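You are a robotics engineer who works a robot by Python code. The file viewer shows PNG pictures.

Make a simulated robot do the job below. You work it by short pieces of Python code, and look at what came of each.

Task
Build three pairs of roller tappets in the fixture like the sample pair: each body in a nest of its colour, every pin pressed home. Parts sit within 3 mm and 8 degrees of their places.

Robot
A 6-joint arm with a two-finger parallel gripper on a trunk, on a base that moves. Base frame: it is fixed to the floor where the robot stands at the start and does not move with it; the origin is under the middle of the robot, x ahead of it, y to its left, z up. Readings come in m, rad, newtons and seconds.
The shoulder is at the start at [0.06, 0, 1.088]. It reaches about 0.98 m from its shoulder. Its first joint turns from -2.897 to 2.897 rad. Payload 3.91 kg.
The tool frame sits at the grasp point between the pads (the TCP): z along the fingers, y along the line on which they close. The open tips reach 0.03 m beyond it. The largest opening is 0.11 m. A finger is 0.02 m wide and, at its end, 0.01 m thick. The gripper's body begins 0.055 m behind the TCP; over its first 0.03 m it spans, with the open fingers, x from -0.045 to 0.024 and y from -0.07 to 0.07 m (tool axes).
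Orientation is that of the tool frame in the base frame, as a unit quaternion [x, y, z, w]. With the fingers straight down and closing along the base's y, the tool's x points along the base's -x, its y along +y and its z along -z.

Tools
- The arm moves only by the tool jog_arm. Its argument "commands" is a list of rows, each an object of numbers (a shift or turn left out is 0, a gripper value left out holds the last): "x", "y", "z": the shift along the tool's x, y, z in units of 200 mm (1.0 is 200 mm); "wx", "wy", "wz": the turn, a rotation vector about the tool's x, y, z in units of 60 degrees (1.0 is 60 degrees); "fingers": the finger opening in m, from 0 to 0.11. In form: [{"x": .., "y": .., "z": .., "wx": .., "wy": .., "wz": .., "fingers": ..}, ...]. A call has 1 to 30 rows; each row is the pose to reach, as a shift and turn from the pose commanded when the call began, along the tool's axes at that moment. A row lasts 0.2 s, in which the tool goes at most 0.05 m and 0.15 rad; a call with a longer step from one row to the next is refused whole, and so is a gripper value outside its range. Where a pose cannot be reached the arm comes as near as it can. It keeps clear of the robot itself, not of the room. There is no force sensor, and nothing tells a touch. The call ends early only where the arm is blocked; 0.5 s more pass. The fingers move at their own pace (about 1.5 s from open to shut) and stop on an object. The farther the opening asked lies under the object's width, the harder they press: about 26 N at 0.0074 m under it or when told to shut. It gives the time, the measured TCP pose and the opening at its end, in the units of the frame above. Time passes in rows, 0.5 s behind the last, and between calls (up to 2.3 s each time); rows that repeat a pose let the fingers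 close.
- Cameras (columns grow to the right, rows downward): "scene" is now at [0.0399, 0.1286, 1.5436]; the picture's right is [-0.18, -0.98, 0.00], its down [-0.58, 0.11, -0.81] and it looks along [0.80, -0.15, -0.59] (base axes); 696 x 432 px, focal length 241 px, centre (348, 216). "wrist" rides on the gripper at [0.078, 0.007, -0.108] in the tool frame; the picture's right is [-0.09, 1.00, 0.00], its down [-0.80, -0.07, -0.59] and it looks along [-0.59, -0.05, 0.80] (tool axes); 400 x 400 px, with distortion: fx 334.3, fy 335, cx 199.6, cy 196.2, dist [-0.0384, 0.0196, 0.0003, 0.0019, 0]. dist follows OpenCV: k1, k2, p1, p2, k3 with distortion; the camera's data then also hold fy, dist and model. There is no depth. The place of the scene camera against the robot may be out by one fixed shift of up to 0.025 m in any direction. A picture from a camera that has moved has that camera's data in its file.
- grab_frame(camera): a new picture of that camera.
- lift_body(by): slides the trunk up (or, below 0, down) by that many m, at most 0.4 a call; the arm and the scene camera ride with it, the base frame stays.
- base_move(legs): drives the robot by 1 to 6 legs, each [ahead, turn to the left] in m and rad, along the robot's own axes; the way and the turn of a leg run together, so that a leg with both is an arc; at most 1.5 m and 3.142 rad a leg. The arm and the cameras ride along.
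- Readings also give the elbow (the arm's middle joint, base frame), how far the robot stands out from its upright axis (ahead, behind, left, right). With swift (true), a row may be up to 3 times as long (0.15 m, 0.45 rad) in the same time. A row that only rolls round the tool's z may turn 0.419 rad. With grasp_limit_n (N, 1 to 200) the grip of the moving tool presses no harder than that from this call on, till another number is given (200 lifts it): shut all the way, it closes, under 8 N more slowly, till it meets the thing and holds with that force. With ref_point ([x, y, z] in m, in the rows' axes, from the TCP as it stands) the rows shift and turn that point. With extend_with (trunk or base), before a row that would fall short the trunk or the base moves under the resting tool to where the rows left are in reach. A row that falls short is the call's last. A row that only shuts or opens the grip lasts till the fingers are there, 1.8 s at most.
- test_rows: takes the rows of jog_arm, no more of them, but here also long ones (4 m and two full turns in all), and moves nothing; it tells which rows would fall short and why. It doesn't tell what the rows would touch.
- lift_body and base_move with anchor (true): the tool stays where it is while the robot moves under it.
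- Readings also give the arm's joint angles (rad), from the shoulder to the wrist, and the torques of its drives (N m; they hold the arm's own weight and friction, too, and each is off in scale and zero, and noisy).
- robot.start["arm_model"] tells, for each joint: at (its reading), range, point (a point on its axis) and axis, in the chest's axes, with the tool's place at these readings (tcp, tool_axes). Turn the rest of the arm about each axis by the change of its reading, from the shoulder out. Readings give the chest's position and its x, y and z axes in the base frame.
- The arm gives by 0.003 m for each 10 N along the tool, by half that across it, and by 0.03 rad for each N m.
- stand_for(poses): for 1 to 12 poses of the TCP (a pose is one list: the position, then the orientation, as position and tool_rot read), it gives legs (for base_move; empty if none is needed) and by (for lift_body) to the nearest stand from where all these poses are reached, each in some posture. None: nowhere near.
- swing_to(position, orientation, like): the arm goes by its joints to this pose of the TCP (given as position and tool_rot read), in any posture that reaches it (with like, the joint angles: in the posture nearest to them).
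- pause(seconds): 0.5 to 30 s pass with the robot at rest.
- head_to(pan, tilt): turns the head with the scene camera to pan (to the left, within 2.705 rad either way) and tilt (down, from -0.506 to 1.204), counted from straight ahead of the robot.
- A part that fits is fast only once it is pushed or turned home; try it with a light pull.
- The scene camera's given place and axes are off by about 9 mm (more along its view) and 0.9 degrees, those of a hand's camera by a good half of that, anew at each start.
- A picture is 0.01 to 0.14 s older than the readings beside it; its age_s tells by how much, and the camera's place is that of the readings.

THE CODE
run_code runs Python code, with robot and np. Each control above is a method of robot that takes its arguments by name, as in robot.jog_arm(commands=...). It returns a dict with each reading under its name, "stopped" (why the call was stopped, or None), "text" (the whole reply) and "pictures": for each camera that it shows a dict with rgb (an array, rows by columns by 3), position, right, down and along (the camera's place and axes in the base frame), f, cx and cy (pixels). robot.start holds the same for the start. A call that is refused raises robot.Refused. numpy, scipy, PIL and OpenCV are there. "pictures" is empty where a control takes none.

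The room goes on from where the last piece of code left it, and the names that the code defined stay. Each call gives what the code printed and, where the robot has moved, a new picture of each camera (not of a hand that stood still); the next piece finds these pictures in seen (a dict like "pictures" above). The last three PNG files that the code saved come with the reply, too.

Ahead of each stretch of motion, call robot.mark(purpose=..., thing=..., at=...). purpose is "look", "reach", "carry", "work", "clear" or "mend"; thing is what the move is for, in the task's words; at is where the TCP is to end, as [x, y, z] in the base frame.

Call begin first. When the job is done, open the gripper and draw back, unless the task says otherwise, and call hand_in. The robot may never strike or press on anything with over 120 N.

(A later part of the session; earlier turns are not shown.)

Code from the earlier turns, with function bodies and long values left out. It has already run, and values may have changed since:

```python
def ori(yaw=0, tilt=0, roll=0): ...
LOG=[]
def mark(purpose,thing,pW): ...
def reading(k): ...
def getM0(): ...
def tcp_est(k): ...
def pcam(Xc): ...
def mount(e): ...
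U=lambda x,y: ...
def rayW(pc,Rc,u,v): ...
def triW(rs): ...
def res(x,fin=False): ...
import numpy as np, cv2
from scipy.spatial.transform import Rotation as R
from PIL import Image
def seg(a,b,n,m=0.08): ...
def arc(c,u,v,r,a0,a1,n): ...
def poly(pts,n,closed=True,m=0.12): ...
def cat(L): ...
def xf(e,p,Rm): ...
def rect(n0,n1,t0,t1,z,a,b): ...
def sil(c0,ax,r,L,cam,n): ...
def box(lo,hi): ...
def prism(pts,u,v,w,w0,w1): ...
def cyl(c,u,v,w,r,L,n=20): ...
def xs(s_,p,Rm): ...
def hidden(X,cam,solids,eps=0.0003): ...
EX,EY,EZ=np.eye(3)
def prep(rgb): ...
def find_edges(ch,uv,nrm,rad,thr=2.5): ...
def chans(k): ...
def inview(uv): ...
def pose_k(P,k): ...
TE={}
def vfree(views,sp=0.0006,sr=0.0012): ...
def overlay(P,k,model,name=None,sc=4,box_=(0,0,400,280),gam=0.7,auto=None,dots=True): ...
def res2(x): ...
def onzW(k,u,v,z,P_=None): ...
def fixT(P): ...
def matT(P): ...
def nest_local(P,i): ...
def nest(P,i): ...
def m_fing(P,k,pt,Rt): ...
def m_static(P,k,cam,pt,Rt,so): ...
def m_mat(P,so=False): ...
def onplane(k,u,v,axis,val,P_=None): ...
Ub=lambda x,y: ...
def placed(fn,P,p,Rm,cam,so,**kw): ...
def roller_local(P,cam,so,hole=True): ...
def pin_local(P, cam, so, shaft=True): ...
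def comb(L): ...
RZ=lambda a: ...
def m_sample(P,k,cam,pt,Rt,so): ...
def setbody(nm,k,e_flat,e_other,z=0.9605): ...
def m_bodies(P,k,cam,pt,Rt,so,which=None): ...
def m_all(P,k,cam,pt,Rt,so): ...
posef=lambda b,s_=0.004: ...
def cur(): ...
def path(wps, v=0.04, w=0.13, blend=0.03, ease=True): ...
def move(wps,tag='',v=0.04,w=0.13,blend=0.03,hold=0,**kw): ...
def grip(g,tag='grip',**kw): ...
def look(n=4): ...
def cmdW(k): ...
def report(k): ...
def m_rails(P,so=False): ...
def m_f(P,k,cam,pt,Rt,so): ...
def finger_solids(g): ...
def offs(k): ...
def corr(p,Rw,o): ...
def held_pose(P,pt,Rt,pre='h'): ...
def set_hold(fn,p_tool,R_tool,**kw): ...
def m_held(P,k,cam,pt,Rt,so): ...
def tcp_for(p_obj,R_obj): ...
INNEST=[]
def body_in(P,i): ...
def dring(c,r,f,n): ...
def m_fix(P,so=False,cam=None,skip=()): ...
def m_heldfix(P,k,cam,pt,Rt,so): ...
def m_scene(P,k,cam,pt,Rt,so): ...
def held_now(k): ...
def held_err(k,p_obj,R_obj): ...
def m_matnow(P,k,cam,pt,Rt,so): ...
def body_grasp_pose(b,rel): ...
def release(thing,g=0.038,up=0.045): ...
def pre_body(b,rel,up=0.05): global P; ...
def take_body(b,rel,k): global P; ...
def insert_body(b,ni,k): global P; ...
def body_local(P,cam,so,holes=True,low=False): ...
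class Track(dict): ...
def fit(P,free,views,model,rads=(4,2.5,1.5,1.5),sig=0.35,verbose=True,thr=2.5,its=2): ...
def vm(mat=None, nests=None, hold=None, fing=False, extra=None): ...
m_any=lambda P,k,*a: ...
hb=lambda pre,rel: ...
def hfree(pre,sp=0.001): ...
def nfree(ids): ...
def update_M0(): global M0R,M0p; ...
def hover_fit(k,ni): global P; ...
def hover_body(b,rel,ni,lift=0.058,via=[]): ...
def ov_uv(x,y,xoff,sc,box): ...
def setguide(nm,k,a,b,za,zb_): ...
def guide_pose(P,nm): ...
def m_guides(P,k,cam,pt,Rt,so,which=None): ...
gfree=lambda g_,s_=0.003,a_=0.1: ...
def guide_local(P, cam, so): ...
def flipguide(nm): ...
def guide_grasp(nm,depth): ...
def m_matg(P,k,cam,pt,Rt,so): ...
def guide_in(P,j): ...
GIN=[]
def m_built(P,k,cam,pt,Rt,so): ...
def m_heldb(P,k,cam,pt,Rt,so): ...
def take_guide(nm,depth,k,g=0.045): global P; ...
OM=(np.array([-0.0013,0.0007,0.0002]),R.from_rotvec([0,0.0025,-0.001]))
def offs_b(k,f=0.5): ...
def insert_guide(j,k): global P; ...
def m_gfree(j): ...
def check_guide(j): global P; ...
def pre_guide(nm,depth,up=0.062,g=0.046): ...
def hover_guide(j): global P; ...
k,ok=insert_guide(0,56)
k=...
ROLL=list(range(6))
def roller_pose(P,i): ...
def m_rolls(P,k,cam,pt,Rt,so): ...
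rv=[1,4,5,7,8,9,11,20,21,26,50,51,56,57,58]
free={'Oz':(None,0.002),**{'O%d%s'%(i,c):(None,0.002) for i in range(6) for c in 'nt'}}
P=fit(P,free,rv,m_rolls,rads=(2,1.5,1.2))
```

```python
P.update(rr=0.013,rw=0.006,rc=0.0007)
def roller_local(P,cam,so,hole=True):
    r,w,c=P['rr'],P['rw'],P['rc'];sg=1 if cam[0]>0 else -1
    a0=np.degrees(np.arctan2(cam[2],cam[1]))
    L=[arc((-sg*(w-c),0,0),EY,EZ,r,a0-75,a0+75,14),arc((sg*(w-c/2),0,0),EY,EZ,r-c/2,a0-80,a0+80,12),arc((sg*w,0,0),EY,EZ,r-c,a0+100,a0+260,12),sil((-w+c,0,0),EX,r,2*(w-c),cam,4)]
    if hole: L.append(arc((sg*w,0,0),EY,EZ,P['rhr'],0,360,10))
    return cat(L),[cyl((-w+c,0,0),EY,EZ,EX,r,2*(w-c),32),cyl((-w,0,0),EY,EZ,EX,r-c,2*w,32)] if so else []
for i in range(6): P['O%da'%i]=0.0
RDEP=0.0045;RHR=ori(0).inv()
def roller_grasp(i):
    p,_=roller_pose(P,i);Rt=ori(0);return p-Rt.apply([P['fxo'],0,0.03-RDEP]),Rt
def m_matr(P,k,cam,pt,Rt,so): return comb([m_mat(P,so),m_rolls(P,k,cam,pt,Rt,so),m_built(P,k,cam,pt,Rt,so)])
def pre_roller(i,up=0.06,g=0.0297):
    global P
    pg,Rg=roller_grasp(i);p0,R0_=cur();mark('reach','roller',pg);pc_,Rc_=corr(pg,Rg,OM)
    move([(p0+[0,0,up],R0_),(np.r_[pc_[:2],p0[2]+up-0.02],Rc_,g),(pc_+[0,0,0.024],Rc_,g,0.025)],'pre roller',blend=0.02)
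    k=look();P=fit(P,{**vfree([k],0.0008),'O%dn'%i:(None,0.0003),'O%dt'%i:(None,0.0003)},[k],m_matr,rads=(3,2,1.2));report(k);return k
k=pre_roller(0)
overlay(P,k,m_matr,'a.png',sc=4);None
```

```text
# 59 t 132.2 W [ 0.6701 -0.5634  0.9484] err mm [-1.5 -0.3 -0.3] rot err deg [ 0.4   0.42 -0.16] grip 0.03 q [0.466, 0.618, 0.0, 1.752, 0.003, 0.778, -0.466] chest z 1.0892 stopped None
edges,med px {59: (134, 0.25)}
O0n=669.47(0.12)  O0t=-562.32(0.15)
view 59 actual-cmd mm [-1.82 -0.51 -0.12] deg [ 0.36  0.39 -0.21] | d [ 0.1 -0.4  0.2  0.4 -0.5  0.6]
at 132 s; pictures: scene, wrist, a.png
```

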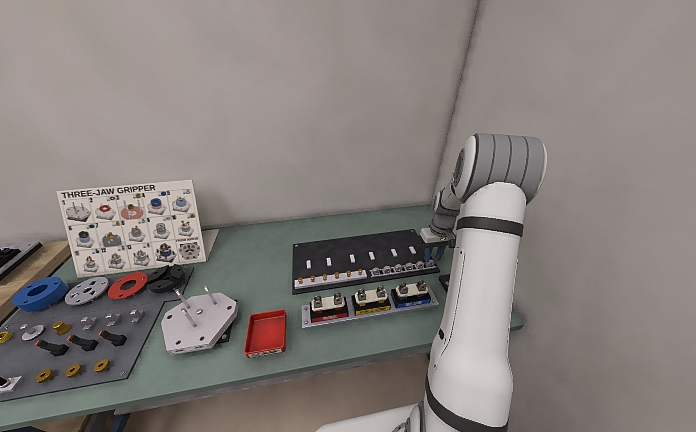

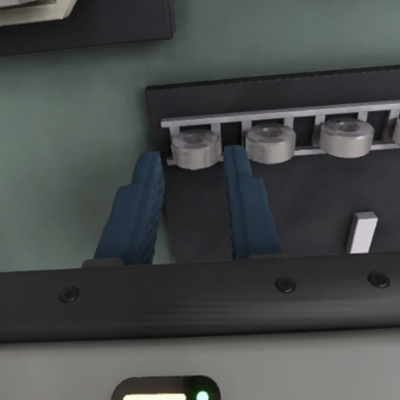

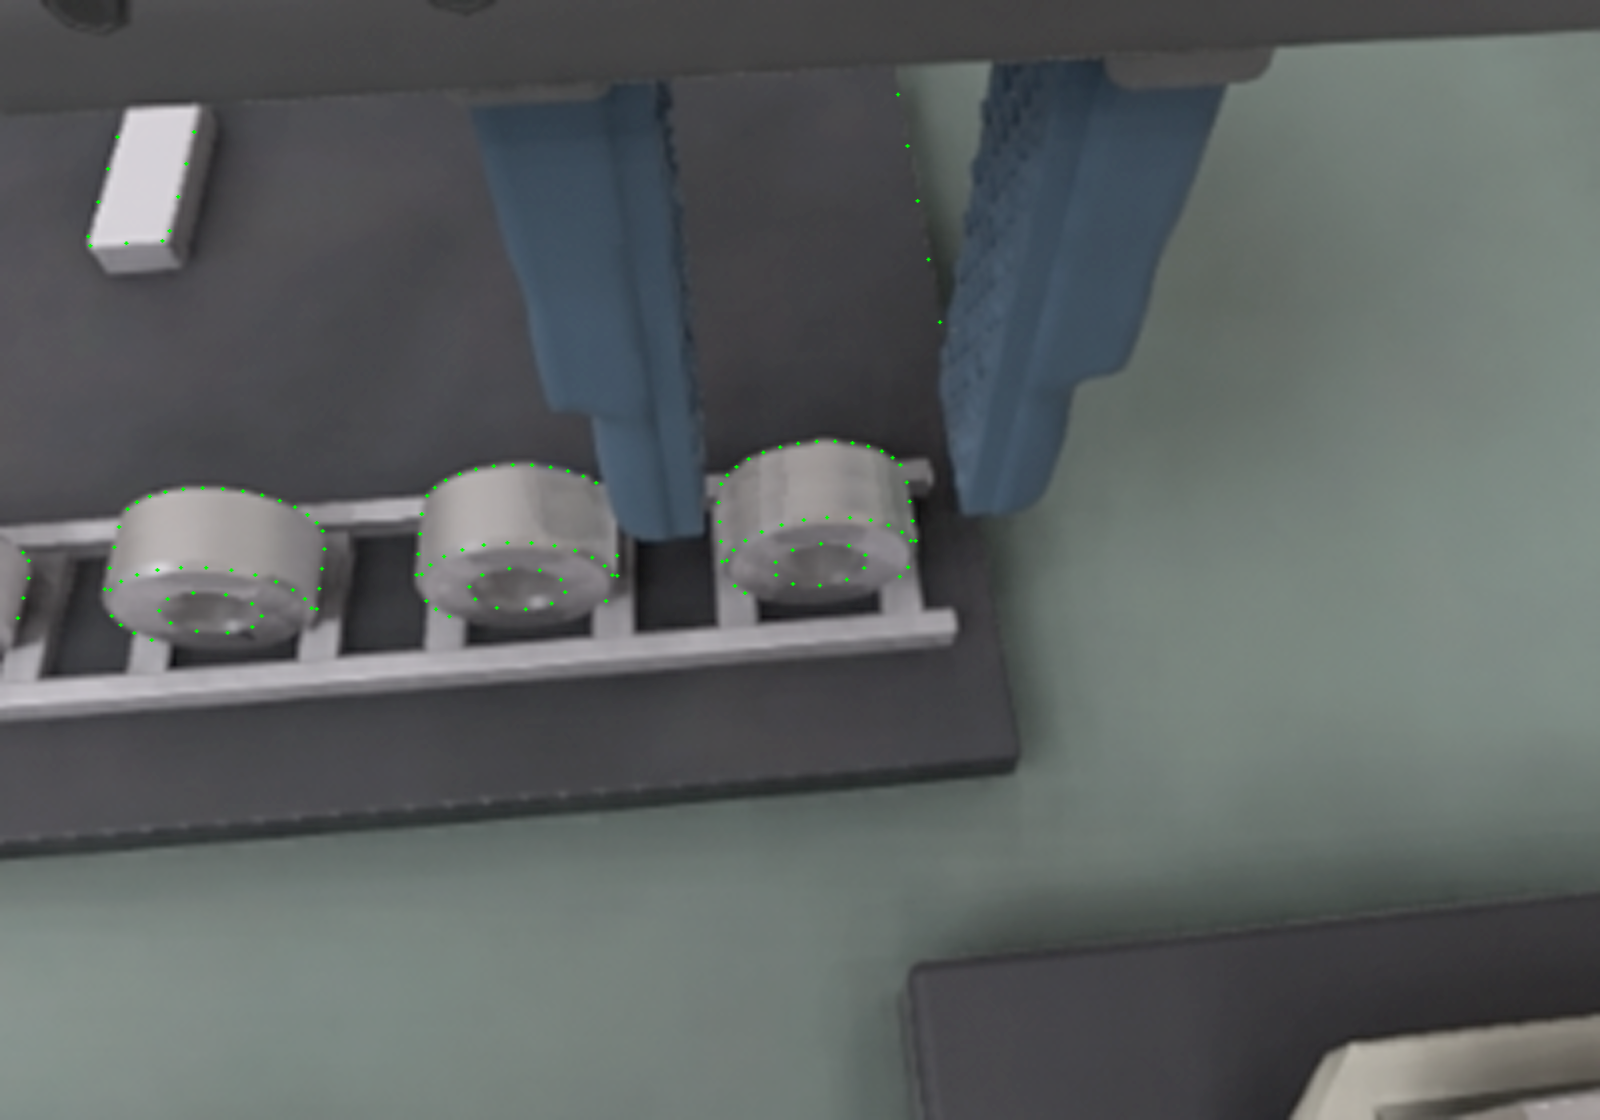

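```python
RIN=[];PIN=[]
def axle(P,i):
    p,Rm=body_in(P,i);return p+[0,0,P['hz']],Rm
def roller_in(P,i):
    p,Rm=axle(P,i);return p+[P.get('Q%dn'%i,0),P.get('Q%dt'%i,0),P.get('Q%dz'%i,0)],Rm
def guide_now(P,j):
    p,Rm=guide_in(P,j);return p+[P.get('K%dn'%j,0),P.get('K%dt'%j,0),0.0009],RZ(P.get('K%da'%j,0))*Rm
def m_built(P,k,cam,pt,Rt,so):
    near=lambda p:np.linalg.norm(p[:2]-pt[:2])<0.2
    L=[m_fix(P,so,cam,INNEST)]+[placed(body_local,P,*body_in(P,i),cam,so) for i in INNEST]+[placed(guide_local,P,*guide_now(P,j),cam,so) for j in GIN]
    L+=[placed(roller_local,P,*roller_in(P,i),cam,so,hole=False) for i in RIN]
    L+=[placed(pin_local,P,*pin_in(P,i),cam,so,shaft=False) for i in PIN]
    return comb(L)
HR={'hx':(None,0.001),'hy':(0,0.0003),'hz_':(None,0.0007),'hry':(0,0.01),'hrz':(0,0.004)}
def kfree(js): return {'K%d%s'%(j,c):(0,sg) for j in js for c,sg in(('n',0.0005),('t',0.0005),('a',0.01))}
def take_roller(i,k,g=0.0297):
    global P
    pc_,Rc_=corr(*roller_grasp(i),offs_b(k,0.25))
    move([(pc_+[0,0,0.016],Rc_,g),(pc_,Rc_,g)],'down roller',v=0.009,blend=0);r=grip(0.0)
    k=look();set_hold(roller_local,[P['fxo'],0,0.03-RDEP],RHR);P=fit(P,HR,[k],m_held,rads=(3,2,1.3));ROLL.remove(i);return k
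def hover_roller(ni):
    global P
    pe,Re=corr(*tcp_for(axle(P,ni)[0],RZ(P['fyaw'])),OM);ph=pe+[0,0,P['kz2']-P['hz']+P['rr']+0.003];mark('carry','roller',pe);p0,R0_=cur()
    move([([p0[0],p0[1],ph[2]-0.015],R0_),(ph+[0.04,0.25*(p0[1]-ph[1]),0.016],Re),(ph+[0,0,0.012],Re),(ph,Re,None,0.012)],'hover roller',blend=0.03)
    k=look();P=fit(P,{**vfree([k],0.0008),**HR},[k],m_heldb,rads=(3,2),verbose=False)
    P=fit(P,{**vfree([k],0.0008),**HR,**nfree([ni]),**kfree([ni//2])},[k],m_heldb,rads=(1.5,1.2));report(k);held_err(k,*axle(P,ni));return k
k=take_roller(0,59);kg_=k
assert abs(LOG[k]['grip_width']-0.025)<0.002
k=hover_roller(0)
Image.fromarray(np.hstack([overlay(P,kg_,m_held,sc=6,box_=(135,90,255,220)),overlay(P,k,m_heldb,sc=6,box_=(115,90,275,220))])).save('a.png')
```

```text
# 60 t 133.4 W [ 0.6708 -0.5627  0.9258] err mm [-1.1 -0.6  0.9] rot err deg [-0.02  0.03 -0.28] grip 0.03 q [0.463, 0.653, 0.0, 1.77, -0.005, 0.714, -0.456] chest z 1.0892 stopped None
# 61 t 134.0 W [ 0.6701 -0.5638  0.9247] err mm [-1.8 -1.7 -0.2] rot err deg [-0.02  0.03 -0.16] grip 0.0247 q [0.463, 0.653, 0.0, 1.77, -0.005, 0.714, -0.459] chest z 1.0892 stopped None
edges,med px {61: (50, 0.16)}
hx=0.29(0.29)  hy=-0.09(0.09)  hz_=25.72(0.45)  hry=-5.71(7.47)  hrz=-0.02(3.84)
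# 62 t 136.3 W [ 0.5485 -0.4657  1.0109] err mm [-2.7 -0.1 -0.2] rot err deg [-0.07  0.06 -0.01] grip 0.0245 q [0.382, 0.22, 0.0, 2.204, -0.002, 0.723, -0.38] chest z 1.0892 stopped None
edges,med px {62: (356, 0.35)}
hx=0.10(0.31)  hy=-0.32(0.10)  hz_=26.36(0.49)  hry=-10.06(6.94)  hrz=-1.07(3.83)  N0n=0.09(0.12)  N0t=0.28(0.14)  N0a=-12.60(10.76)  K0n=-0.10(0.08)  K0t=-0.45(0.11)  K0a=-5.19(3.32)
view 62 actual-cmd mm [-3.36  0.16  1.21] deg [0.03 0.17 0.04] | d [-0.6 -0.   0.9  1.   0.2  1.4]
held-target mm [-2.25 -0.76 25.84] deg [ 0.03 -0.23  0.88]
at 136 s; pictures: scene, wrist, a.png
```

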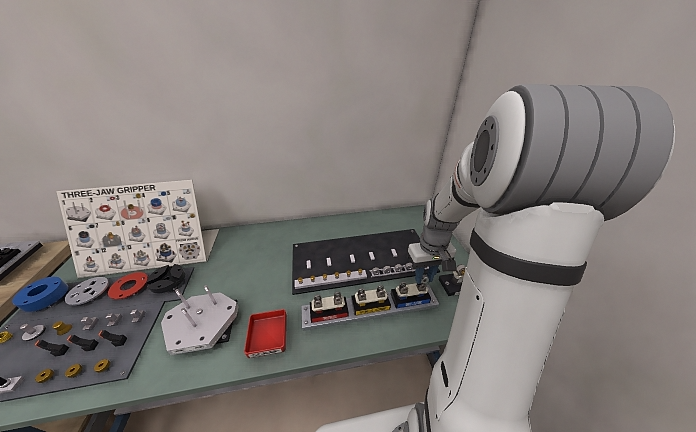

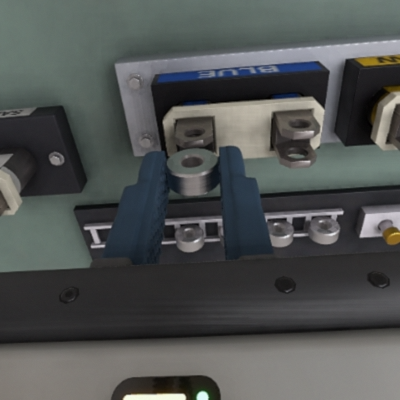

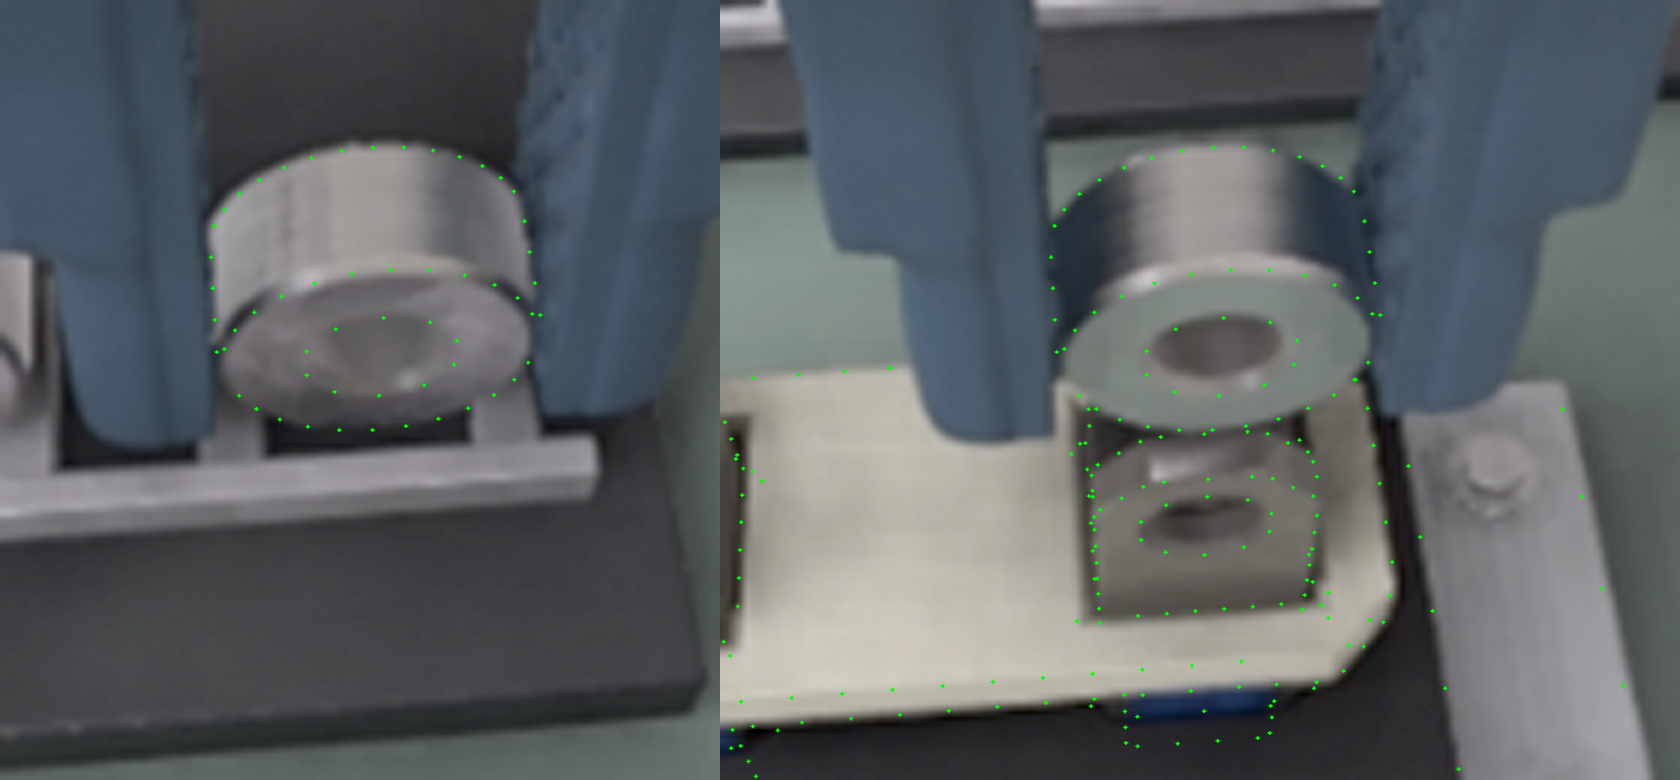

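```python
def roller_fit(k,ni):
    global P
    P=fit(P,{**vfree([k],0.0008),**HR},[k],m_heldb,rads=(3,2),verbose=False)
    P=fit(P,{**vfree([k],0.0008),**HR,**nfree([ni]),**kfree([ni//2])},[k],m_heldb,rads=(1.5,1.2));report(k);held_err(k,*axle(P,ni))
def roller_to(ni,k,dz,f=0.3,v=0.006,tag='roller'):
    pc_,Rc_=corr(*tcp_for(axle(P,ni)[0],RZ(P['fyaw']+0.5*P.get('N%da'%ni,0))),offs_b(k,f))
    r=move([(pc_+[0,0,dz],Rc_,None,v)],tag,blend=0);k=look();roller_fit(k,ni);return k,r
ZE=P['kz2']-P['hz']+P['rr']
k,r=roller_to(0,62,ZE+0.0005)
overlay(P,k,m_heldb,'a.png',sc=7,box_=(130,90,260,210));None
```

```text
# 63 t 136.9 W [ 0.5501 -0.4641  1.009 ] err mm [-2.9  0.9  0.5] rot err deg [ 0.17 -0.21  0.01] grip 0.0245 q [0.379, 0.229, 0.0, 2.203, -0.002, 0.717, -0.368] chest z 1.0892 stopped None
edges,med px {63: (354, 0.34)}
hx=-0.18(0.31)  hy=-0.39(0.10)  hz_=26.79(0.49)  hry=-8.34(6.98)  hrz=-1.04(3.83)  N0n=0.08(0.12)  N0t=0.46(0.14)  N0a=-15.38(10.30)  K0n=-0.06(0.08)  K0t=-0.50(0.10)  K0a=-4.71(3.36)
view 63 actual-cmd mm [-3.31  0.3   1.13] deg [ 0.13 -0.12  0.07] | d [-0.2 -1.5  0.9  0.9  0.5  1.1]
held-target mm [-0.15 -0.22 22.76] deg [ 0.11 -0.18  0.58]
at 137 s; pictures: scene, wrist, a.png
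```

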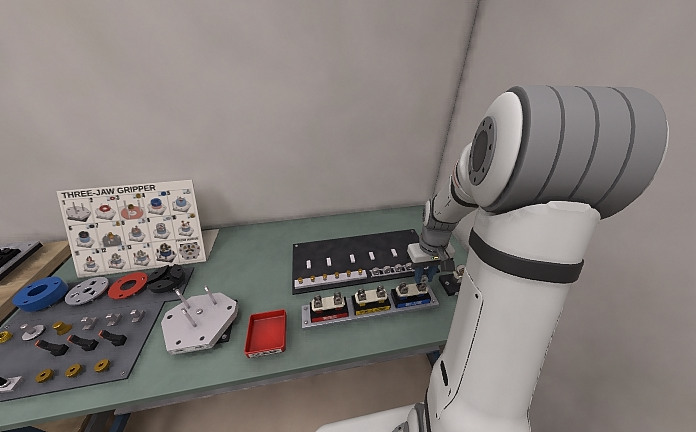

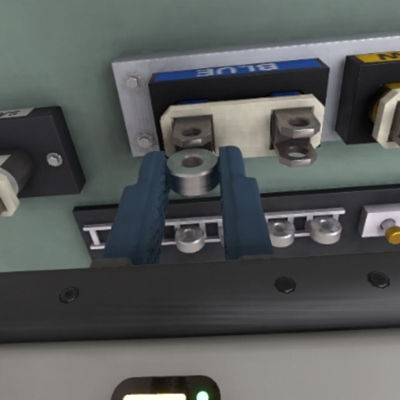

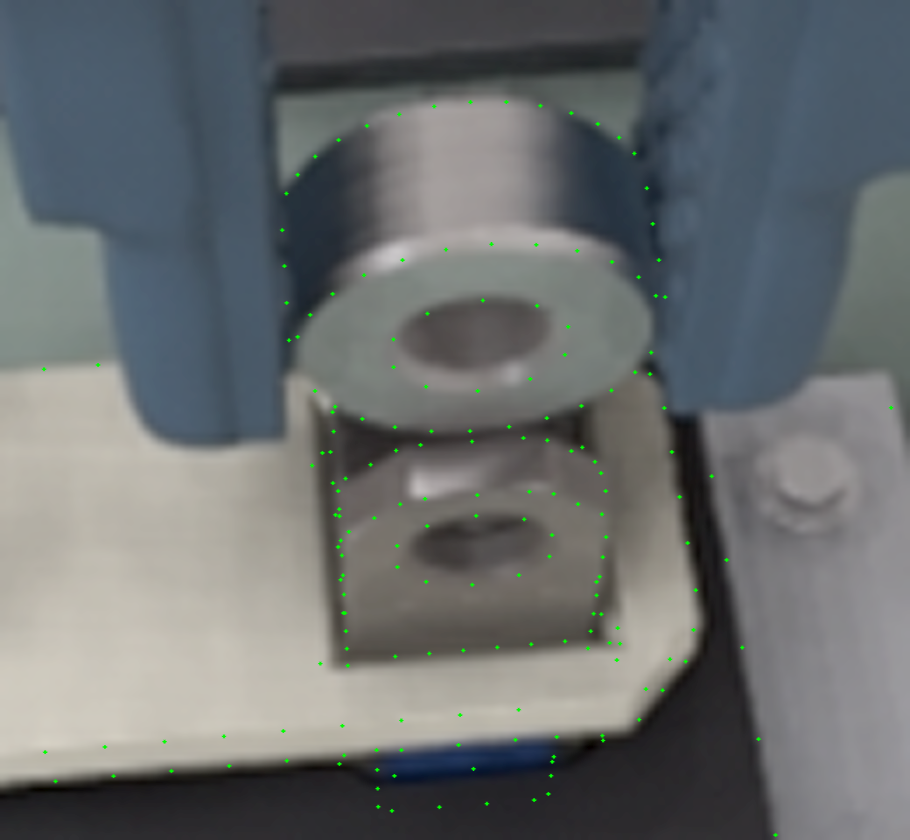

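```python
ROLL=list(range(6));rv=[4,5,7,9,11,21,51,57,59,61]
free={'Oz':(None,0.002),**{'O%d%s'%(i,c):(None,0.001) for i in range(6) for c in 'nt'},**{n:(None,0.0005) for n in('rr','rw','rc','rhr')},**vfree([59,61])}
P=fit(P,free,rv,lambda P,k,c,pt,Rt,so:comb([m_mat(P,so),m_rolls(P,k,c,pt,Rt,so)]),rads=(2,1.5,1.2),verbose=2)
ROLL.remove(0)
pt,Rt,_,_=pose_k(P,61);hp=Rt.inv().apply(roller_pose(P,0)[0]-pt);print('held from rack',hp*1000)
def HRf(z): return {'hx':(None,0.001),'hy':(0,0.0003),'hz_':(z,0.0003),'hry':(0,0.005),'hrz':(0,0.004)}
HR=HRf(hp[2]);roller_fit(63,0);overlay(P,63,m_heldb,'a.png',sc=7,box_=(130,90,260,210));None
```

```text
edges,med px {4: (301, 0.24), 5: (187, 0.28), 7: (182, 0.31), 9: (117, 0.51), 11: (152, 0.2), 21: (100, 0.52), 51: (76, 0.33), 57: (91, 0.5), 59: (143, 0.26), 61: (121, 0.23)}
Oz=899.76(0.07)  O0n=669.44(0.04)  O0t=-562.11(0.07)  O1n=669.40(0.03)  O1t=-522.06(0.05)  O2n=669.40(0.03)  O2t=-482.18(0.05)  O3n=669.42(0.04)  O3t=-442.08(0.07)  O4n=669.47(0.07)  O4t=-401.74(0.12)  O5n=669.42(0.08)  O5t=-361.73(0.11)  rr=12.84(0.03)  rw=6.10(0.04)  rc=0.80(0.06)  rhr=6.21(0.04)  d59_0=0.30(0.14)  d59_1=-0.10(0.10)  d59_2=0.17(0.22)  d59_3=0.27(1.07)  d59_4=-0.02(1.12)  d59_5=0.23(0.88)  d61_0=0.28(0.13)  d61_1=0.68(0.08)  d61_2=-0.67(0.19)  d61_3=-0.05(1.06)  d61_4=-0.18(1.15)  d61_5=0.29(0.93)
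held from rack [ 0.88456742  0.09566625 24.76513595]
edges,med px {63: (353, 0.34)}
hx=0.90(0.18)  hy=-0.33(0.09)  hz_=24.88(0.27)  hry=-3.37(4.42)  hrz=-0.82(3.82)  N0n=0.08(0.12)  N0t=0.54(0.14)  N0a=-8.37(10.66)  K0n=-0.06(0.08)  K0t=-0.54(0.10)  K0a=-4.63(3.35)
view 63 actual-cmd mm [-3.3   0.31  1.11] deg [ 0.12 -0.11  0.07] | d [-0.2 -1.5  0.9  0.6  0.6  1.2]
held-target mm [-1.21 -0.23 24.65] deg [0.1  0.11 0.16]
at 137 s; pictures: a.png
```

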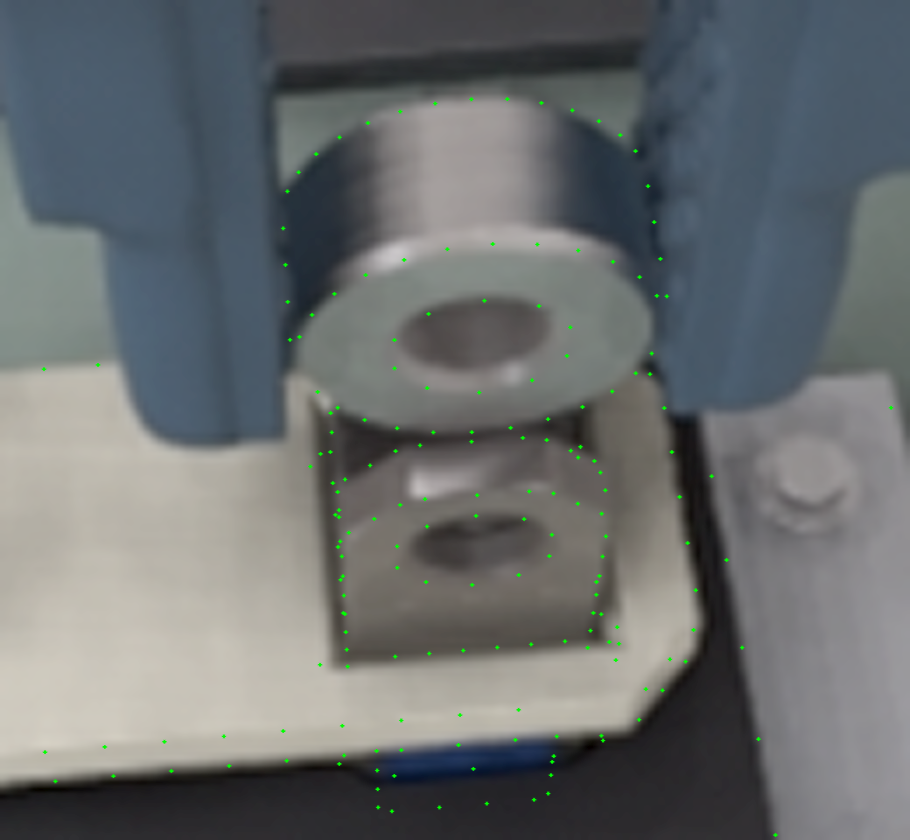

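```python
def roller_go(ni,k,dzs,f=0.2,v=0.006,tag='roller'):
    pc_,Rc_=corr(*tcp_for(axle(P,ni)[0],RZ(P['fyaw']+0.5*P.get('N%da'%ni,0))),offs_b(k,f))
    r=move([(pc_+[0,0,dz],Rc_,None,v) for dz in dzs],tag,blend=0);k=look();roller_fit(k,ni);return k,r
HR=HRf(0.0251);P['hz_']=0.0251;P['hx']=0.00075
k,r=roller_go(0,63,[ZE+0.001,ZE-0.004],v=0.003)
print(LOG[63]['joint torques'],r['joint torques'])
overlay(P,k,m_heldb,'a.png',sc=7,box_=(130,90,260,210));None
```

```text
# 64 t 137.9 W [ 0.5509 -0.4646  1.0018] err mm [-2.7  0.2 -0.9] rot err deg [ 0.18  0.2  -0.09] grip 0.0245 q [0.377, 0.241, 0.0, 2.204, -0.003, 0.703, -0.368] chest z 1.0892 stopped None
edges,med px {64: (348, 0.37)}
hx=0.73(0.19)  hy=-0.31(0.09)  hz_=25.17(0.27)  hry=-2.46(4.61)  hrz=-0.67(3.83)  N0n=0.22(0.12)  N0t=0.54(0.14)  N0a=-3.71(10.15)  K0n=0.00(0.08)  K0t=-0.45(0.10)  K0a=-5.82(3.29)
view 64 actual-cmd mm [-2.82 -0.13  1.06] deg [ 0.22  0.2  -0.05] | d [ 0.4 -0.5  1.3  1.3  0.1  1. ]
held-target mm [-0.16 -0.45 18.53] deg [ 0.13  0.32 -0.13]
[0.54, -12.86, -0.54, -6.62, 0.09, -0.14, 0.01] [0.09, -12.84, -0.23, -7.37, 0.07, -0.22, 0.1]
at 138 s; pictures: scene, wrist, a.png
```

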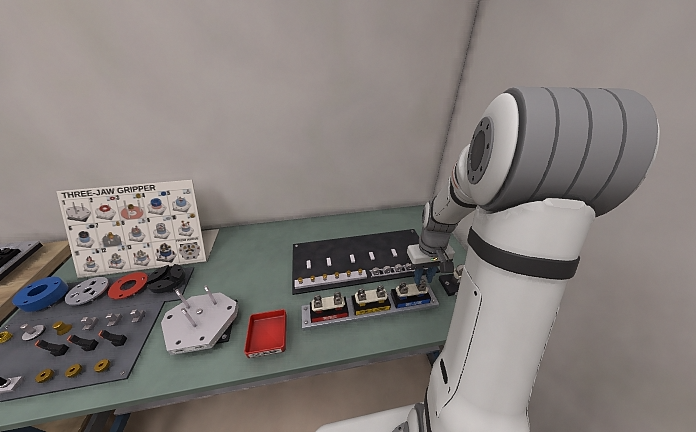

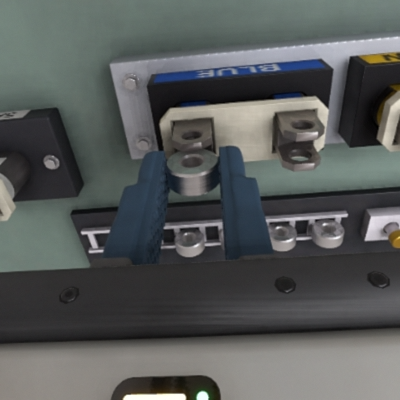

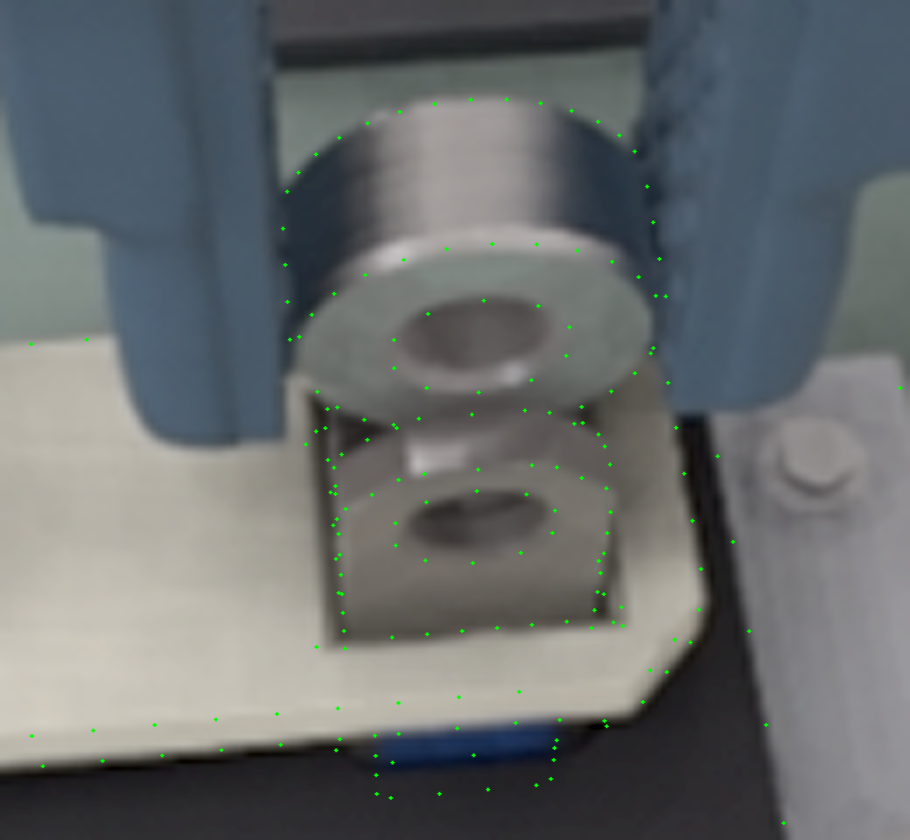

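```python
k,r=roller_go(0,64,[0.0004],f=0.1,v=0.007)
ims=[overlay(P,k,m_heldb,sc=6,box_=(130,90,260,230))]
def roller_ok(k,ni): return held_now(k)[0][2]-axle(P,ni)[0][2]<0.0018 and abs(P['hx']-0.0006)<0.0015
def roller_release(ni):
    global P
    release('roller',g=0.033);k=look();RIN.append(ni)
    P=fit(P,{**vfree([k],0.0008),**nfree([ni]),**kfree([ni//2]),**{'Q%d%s'%(ni,c):(0,0.0007) for c in 'ntz'}},[k],m_built,rads=(2.5,1.5,1.2));return k
if roller_ok(k,0):
    k=roller_release(0);ims.append(overlay(P,k,m_built,sc=6,box_=(130,90,260,230),dots=False))
Image.fromarray(np.hstack(ims)).save('a.png')
```

```text
# 65 t 139.0 W [ 0.5498 -0.4644  0.9847] err mm [-3.7 -0.1  0. ] rot err deg [ 0.39  0.49 -0.22] grip 0.0245 q [0.375, 0.278, 0.0, 2.218, -0.003, 0.653, -0.365] chest z 1.0892 stopped None
edges,med px {65: (303, 0.31)}
hx=1.10(0.21)  hy=-0.24(0.09)  hz_=25.03(0.28)  hry=-1.73(4.80)  hrz=0.86(3.85)  N0n=0.89(0.11)  N0t=0.71(0.11)  N0a=0.40(8.05)  K0n=0.02(0.08)  K0t=-0.26(0.10)  K0a=-4.69(3.16)
view 65 actual-cmd mm [-2.2   0.62  1.22] deg [ 0.28  0.47 -0.26] | d [ 0.3  0.1  1.1  0.7 -0.2  0.1]
held-target mm [-0.7   0.62  0.8 ] deg [ 0.08  0.31 -0.43]
# 66 t 139.8 W [ 0.5496 -0.4644  0.9846] err mm [-3.9  0.  -0.1] rot err deg [ 0.18 -0.06 -0.33] grip 0.0326 q [0.375, 0.274, 0.0, 2.225, 0.0, 0.642, -0.368] chest z 1.0892 stopped None
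edges,med px {66: (283, 0.3)}
N0n=0.21(0.11)  N0t=0.36(0.11)  N0a=-6.33(7.00)  K0n=0.02(0.08)  K0t=0.05(0.10)  K0a=-3.49(3.10)  Q0n=0.59(0.38)  Q0t=0.14(0.15)  Q0z=0.48(0.55)
at 140 s; pictures: scene, wrist, a.png
```

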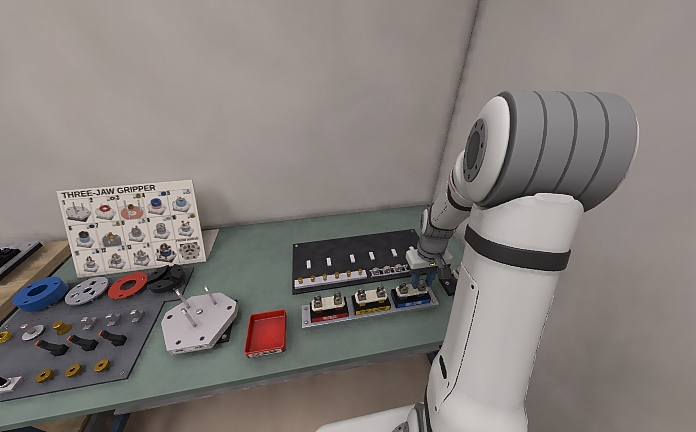

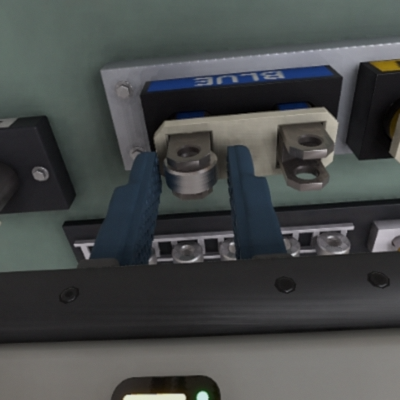

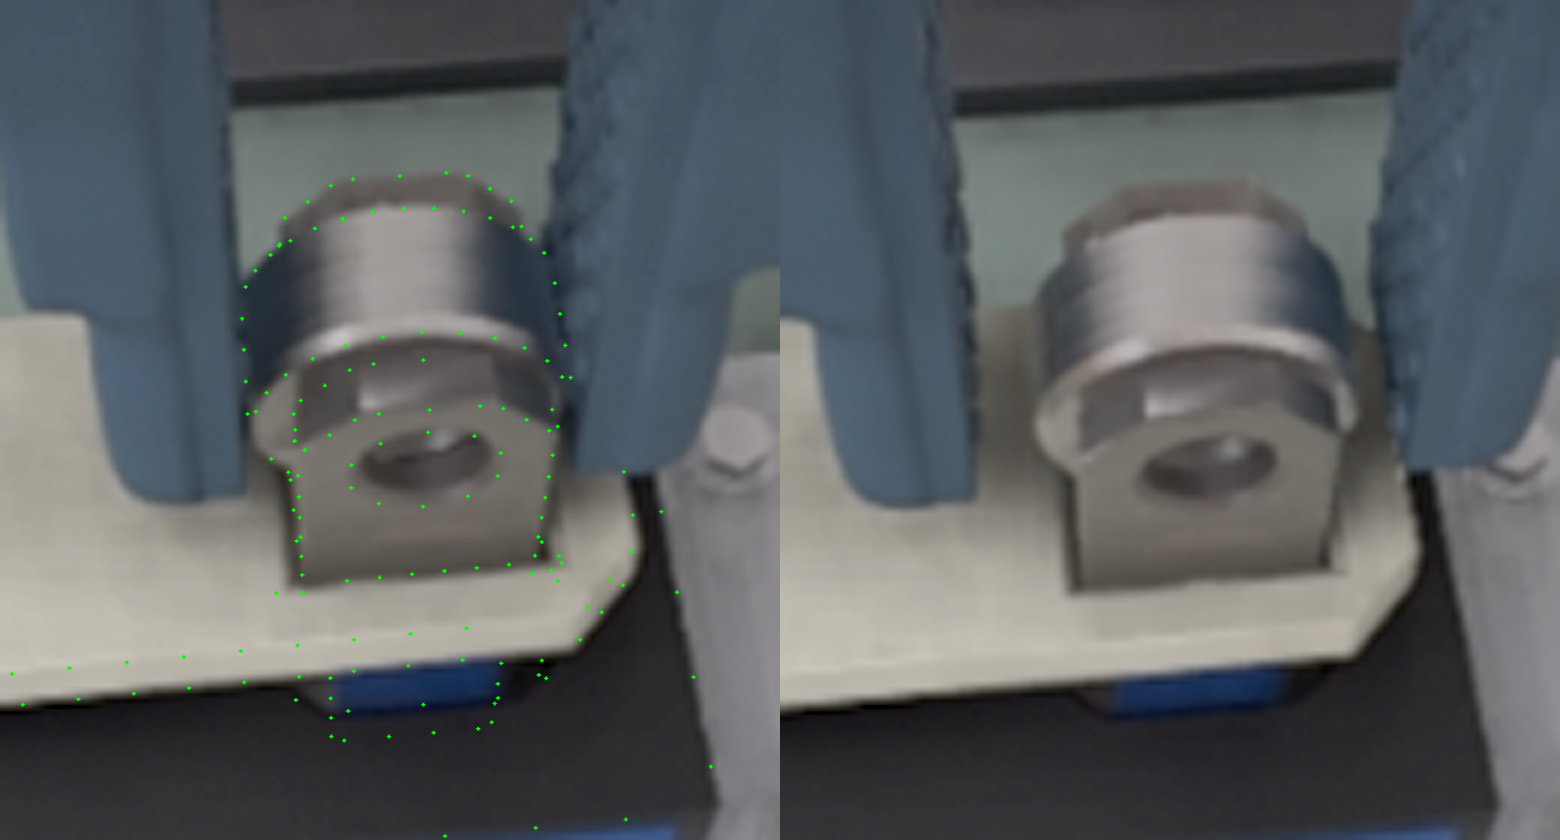

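```python
OMR=(np.array([-0.0016,-0.0002,0.0002]),R.from_rotvec([0.002,0.004,-0.003]))
def pre_roller(i,up=0.043,g=0.0297):
    global P
    pg,Rg=roller_grasp(i);p0,R0_=cur();mark('reach','roller',pg);pc_,Rc_=corr(pg,Rg,OMR)
    move([(p0+[0,0,up],R0_),(np.r_[pc_[0]-0.02,0.85*pc_[1]+0.15*p0[1],p0[2]+up-0.012],Rc_,g),(pc_+[0,0,0.05],Rc_,g),(pc_+[0,0,0.024],Rc_,g,0.025)],'pre roller',blend=0.018)
    k=look();P=fit(P,{**vfree([k],0.0008),'O%dn'%i:(None,0.0003),'O%dt'%i:(None,0.0003)},[k],m_matr,rads=(3,2,1.2));report(k);return k
def take_roller(i,k,g=0.0297):
    global P,HR
    o=offs(k);o=(o[0]*0.75+OMR[0]*0.25,o[1]);pc_,Rc_=corr(*roller_grasp(i),o)
    move([(pc_+[0,0,0.016],Rc_,g),(pc_,Rc_,g)],'down roller',v=0.009,blend=0);r=grip(0.0)
    k=look();P=fit(P,vfree([k]),[k],m_matr,rads=(3,2,1.2),verbose=2);pt,Rt,_,_=pose_k(P,k);hp=Rt.inv().apply(roller_pose(P,i)[0]-pt)
    hz2=TE[k][0][2]-P['Oz'];print('held from rack',np.round(hp*1000,2),round(hz2*1000,2))
    set_hold(roller_local,hp,RHR);HR=HRf((hp[2]+hz2)/2);P=fit(P,HR,[k],m_held,rads=(3,2,1.3));ROLL.remove(i);return k
def hover_roller(ni,on=-0.0026):
    pe,Re=corr(*tcp_for(axle(P,ni)[0],RZ(P['fyaw'])),(np.array([on,0.0005,0.0008]),OM[1]));ph=pe+[0,0,ZE+0.0025];mark('carry','roller',pe);p0,R0_=cur()
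    move([([p0[0],p0[1],ph[2]-0.015],R0_),(ph+[0.04,0.25*(p0[1]-ph[1]),0.016],Re),(ph+[0,0,0.012],Re),(ph,Re,None,0.012)],'hover roller',blend=0.03)
    k=look();roller_fit(k,ni);return k
def fetch_roller(i):
    k=pre_roller(i);o=offs(k)[0]-OMR[0];assert np.abs(o).max()<0.004
    k=take_roller(i,k);assert abs(LOG[k]['grip_width']-0.0247)<0.001
    k=hover_roller(i);overlay(P,k,m_heldb,'a.png',sc=6,box_=(120,90,270,220));return k
k=fetch_roller(1)
```

```text
# 67 t 141.7 W [ 0.6694 -0.5226  0.9486] err mm [-2.4 -0.8 -0.5] rot err deg [ 0.09  0.12 -0.16] grip 0.0297 q [0.396, 0.581, 0.0, 1.824, 0.0, 0.737, -0.398] chest z 1.0892 stopped None
edges,med px {67: (149, 0.26)}
O1n=669.42(0.11)  O1t=-522.21(0.13)
view 67 actual-cmd mm [-3.36 -0.05  0.06] deg [ 0.05  0.11 -0.13] | d [-0.5  0.1  0.4  0.4  0.1  0.4]
# 68 t 142.8 W [ 0.6707 -0.5209  0.9241] err mm [-2.4  1.3 -1.1] rot err deg [ 0.03 -0.01 -0.12] grip 0.0297 q [0.394, 0.623, 0.0, 1.827, 0.0, 0.688, -0.396] chest z 1.0892 stopped None
# 69 t 143.7 W [ 0.671  -0.5211  0.9245] err mm [-2.1  1.  -0.7] rot err deg [ 0.03 -0.01 -0.12] grip 0.0248 q [0.394, 0.623, 0.0, 1.827, 0.0, 0.691, -0.396] chest z 1.0892 stopped None
edges,med px {69: (121, 0.38)}
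d69_0=-0.72(0.13)  d69_1=-0.39(0.08)  d69_2=0.97(0.17)  d69_3=0.63(1.07)  d69_4=-0.24(1.13)  d69_5=-0.02(0.94)
held from rack [ 0.73 -0.63 25.95] 24.98
edges,med px {69: (53, 0.26)}
hx=0.59(0.18)  hy=-0.13(0.08)  hz_=25.41(0.26)  hry=-2.29(4.48)  hrz=0.10(3.83)
# 70 t 145.7 W [ 0.5514 -0.4087  1.0093] err mm [-1.3  0.8 -0.3] rot err deg [-0.05  0.37  0.1 ] grip 0.0248 q [0.243, 0.194, 0.0, 2.25, -0.002, 0.702, -0.243] chest z 1.0892 stopped None
edges,med px {70: (481, 0.37)}
hx=0.62(0.18)  hy=-0.28(0.09)  hz_=25.55(0.27)  hry=-3.04(4.38)  hrz=-0.89(3.81)  N1n=-0.21(0.09)  N1t=0.27(0.11)  N1a=-4.16(8.49)  K0n=-0.05(0.09)  K0t=0.50(0.10)  K0a=-5.26(3.59)
view 70 actual-cmd mm [-2.54  0.52  0.78] deg [-0.1   0.32  0.15] | d [-0.4  0.2  1.2 -0.6  0.2  1.3]
held-target mm [-0.22 -0.54 24.82] deg [-0.1   0.13  0.5 ]
at 146 s; pictures: scene, wrist, a.png
```

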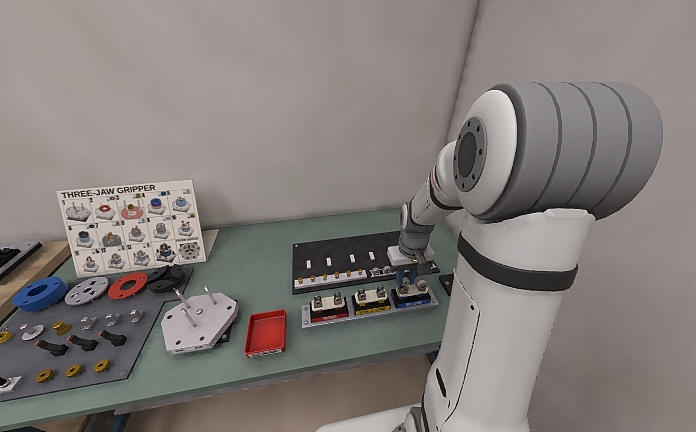

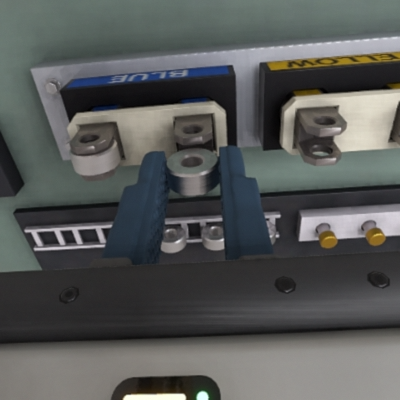

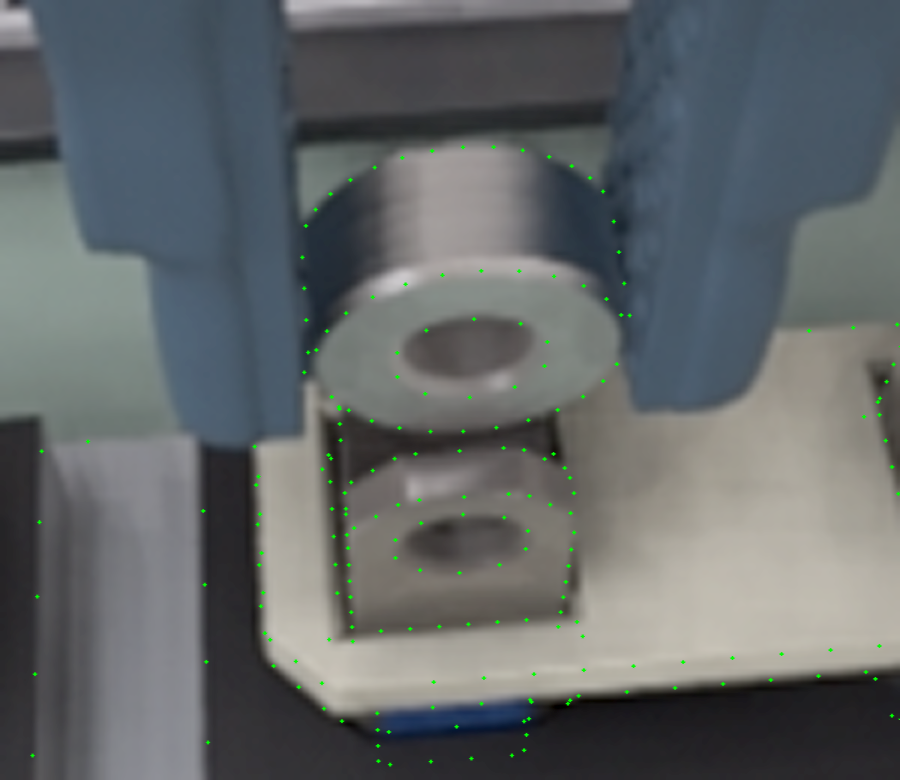

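```python
def seat_roller(ni,k):
    e=held_now(k)[0]-axle(P,ni)[0]
    if abs(e[0])>0.0008:
        k,r=roller_go(ni,k,[ZE+0.001,ZE-0.003],f=0.15,v=0.003)
        if held_now(k)[0][2]-axle(P,ni)[0][2]>ZE-0.0015: print('NOT IN');return k,False
        k,r=roller_go(ni,k,[0.0002],f=0.1,v=0.007)
    else:
        pc_,Rc_=corr(*tcp_for(axle(P,ni)[0],RZ(P['fyaw']+0.5*P.get('N%da'%ni,0))),offs_b(k,0.15))
        r=move([(pc_+[0,0,ZE+0.0005],Rc_,None,0.003),(pc_+[0,0,ZE-0.004],Rc_,None,0.003),(pc_+[0,0,0.0002],Rc_,None,0.007)],'roller',blend=0);k=look();roller_fit(k,ni)
    ok=roller_ok(k,ni);print('seated',ok)
    if ok: k=roller_release(ni)
    overlay(P,k,m_built,'b.png',sc=5,box_=(100,90,290,230),dots=False)
    return k,ok
k,ok=seat_roller(1,k)
if ok: k=fetch_roller(2)
```

```text
# 71 t 147.2 W [ 0.5516 -0.4095  0.985 ] err mm [-1.  -0.5 -0.1] rot err deg [-0.04  0.34 -0.25] grip 0.0248 q [0.237, 0.244, 0.0, 2.269, -0.002, 0.634, -0.23] chest z 1.0892 stopped None
edges,med px {71: (445, 0.37)}
hx=0.94(0.22)  hy=-0.32(0.09)  hz_=25.39(0.28)  hry=-1.93(4.82)  hrz=0.18(3.86)  N1n=0.36(0.09)  N1t=0.30(0.10)  N1a=3.00(8.37)  K0n=0.01(0.08)  K0t=0.43(0.10)  K0a=-5.73(3.25)
view 71 actual-cmd mm [-1.92  1.39  1.16] deg [-0.05  0.35 -0.06] | d [-0.8  0.8  1.  -0.3 -0.1  2.4]
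held-target mm [-0.49  0.8   0.83] deg [ 0.03  0.13 -0.53]
seated True
# 72 t 147.9 W [ 0.5515 -0.4081  0.9853] err mm [-1.1  1.   0.2] rot err deg [-0.04  0.34 -0.25] grip 0.0326 q [0.237, 0.243, 0.0, 2.269, -0.002, 0.635, -0.229] chest z 1.0892 stopped None
edges,med px {72: (422, 0.31)}
N1n=-0.30(0.08)  N1t=0.28(0.09)  N1a=-4.68(6.57)  K0n=0.02(0.08)  K0t=0.48(0.09)  K0a=-11.41(3.21)  Q1n=0.70(0.37)  Q1t=0.18(0.14)  Q1z=0.29(0.55)
# 73 t 149.8 W [ 0.6689 -0.4848  0.9499] err mm [-2.9 -2.9  0.8] rot err deg [ 0.19 -0.02 -0.05] grip 0.0299 q [0.328, 0.553, 0.0, 1.869, 0.0, 0.716, -0.332] chest z 1.0892 stopped None
edges,med px {73: (135, 0.24)}
O2n=669.40(0.12)  O2t=-482.04(0.13)
view 73 actual-cmd mm [-3.26 -2.1   1.4 ] deg [ 0.17  0.07 -0.08] | d [-0.1  0.5  0.3  0.2  0.3  0.5]
# 74 t 151.0 W [ 0.6721 -0.4798  0.9237] err mm [-0.9  0.6 -0.5] rot err deg [ 0.24 -0.18  0.04] grip 0.0299 q [0.321, 0.602, 0.0, 1.876, 0.0, 0.661, -0.325] chest z 1.0892 stopped None
# 75 t 151.8 W [ 0.67   -0.4812  0.9241] err mm [-3.  -0.8 -0.1] rot err deg [ 0.24 -0.18  0.04] grip 0.0246 q [0.321, 0.599, 0.0, 1.88, 0.0, 0.661, -0.325] chest z 1.0892 stopped None
edges,med px {75: (111, 0.4)}
d75_0=-0.66(0.11)  d75_1=-0.06(0.08)  d75_2=0.46(0.15)  d75_3=0.87(0.98)  d75_4=0.22(1.18)  d75_5=0.25(0.95)
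held from rack [ 0.28 -1.27 24.8 ] 24.34
edges,med px {75: (53, 0.29)}
hx=0.23(0.18)  hy=-0.14(0.08)  hz_=24.47(0.27)  hry=-2.33(4.57)  hrz=0.28(3.85)
# 76 t 154.0 W [ 0.5521 -0.3389  1.0084] err mm [-0.9  1.4 -0.3] rot err deg [0.04 0.24 0.09] grip 0.0247 q [0.056, 0.173, 0.0, 2.281, 0.0, 0.691, -0.059] chest z 1.0892 stopped None
edges,med px {76: (557, 0.34)}
hx=0.20(0.18)  hy=-0.18(0.09)  hz_=24.70(0.27)  hry=-3.73(4.45)  hrz=-0.72(3.83)  N2n=0.36(0.09)  N2t=-0.14(0.10)  N2a=8.71(8.17)  K1n=0.39(0.08)  K1t=-0.12(0.10)  K1a=-1.53(3.29)
view 76 actual-cmd mm [-2.27  2.02  0.88] deg [0.02 0.28 0.01] | d [-0.7  0.4  0.3  0.5  0.7 -0.6]
held-target mm [ 0.16  1.54 24.82] deg [ 0.02  0.06 -0.38]
at 154 s; pictures: scene, wrist, b.png, a.png
```

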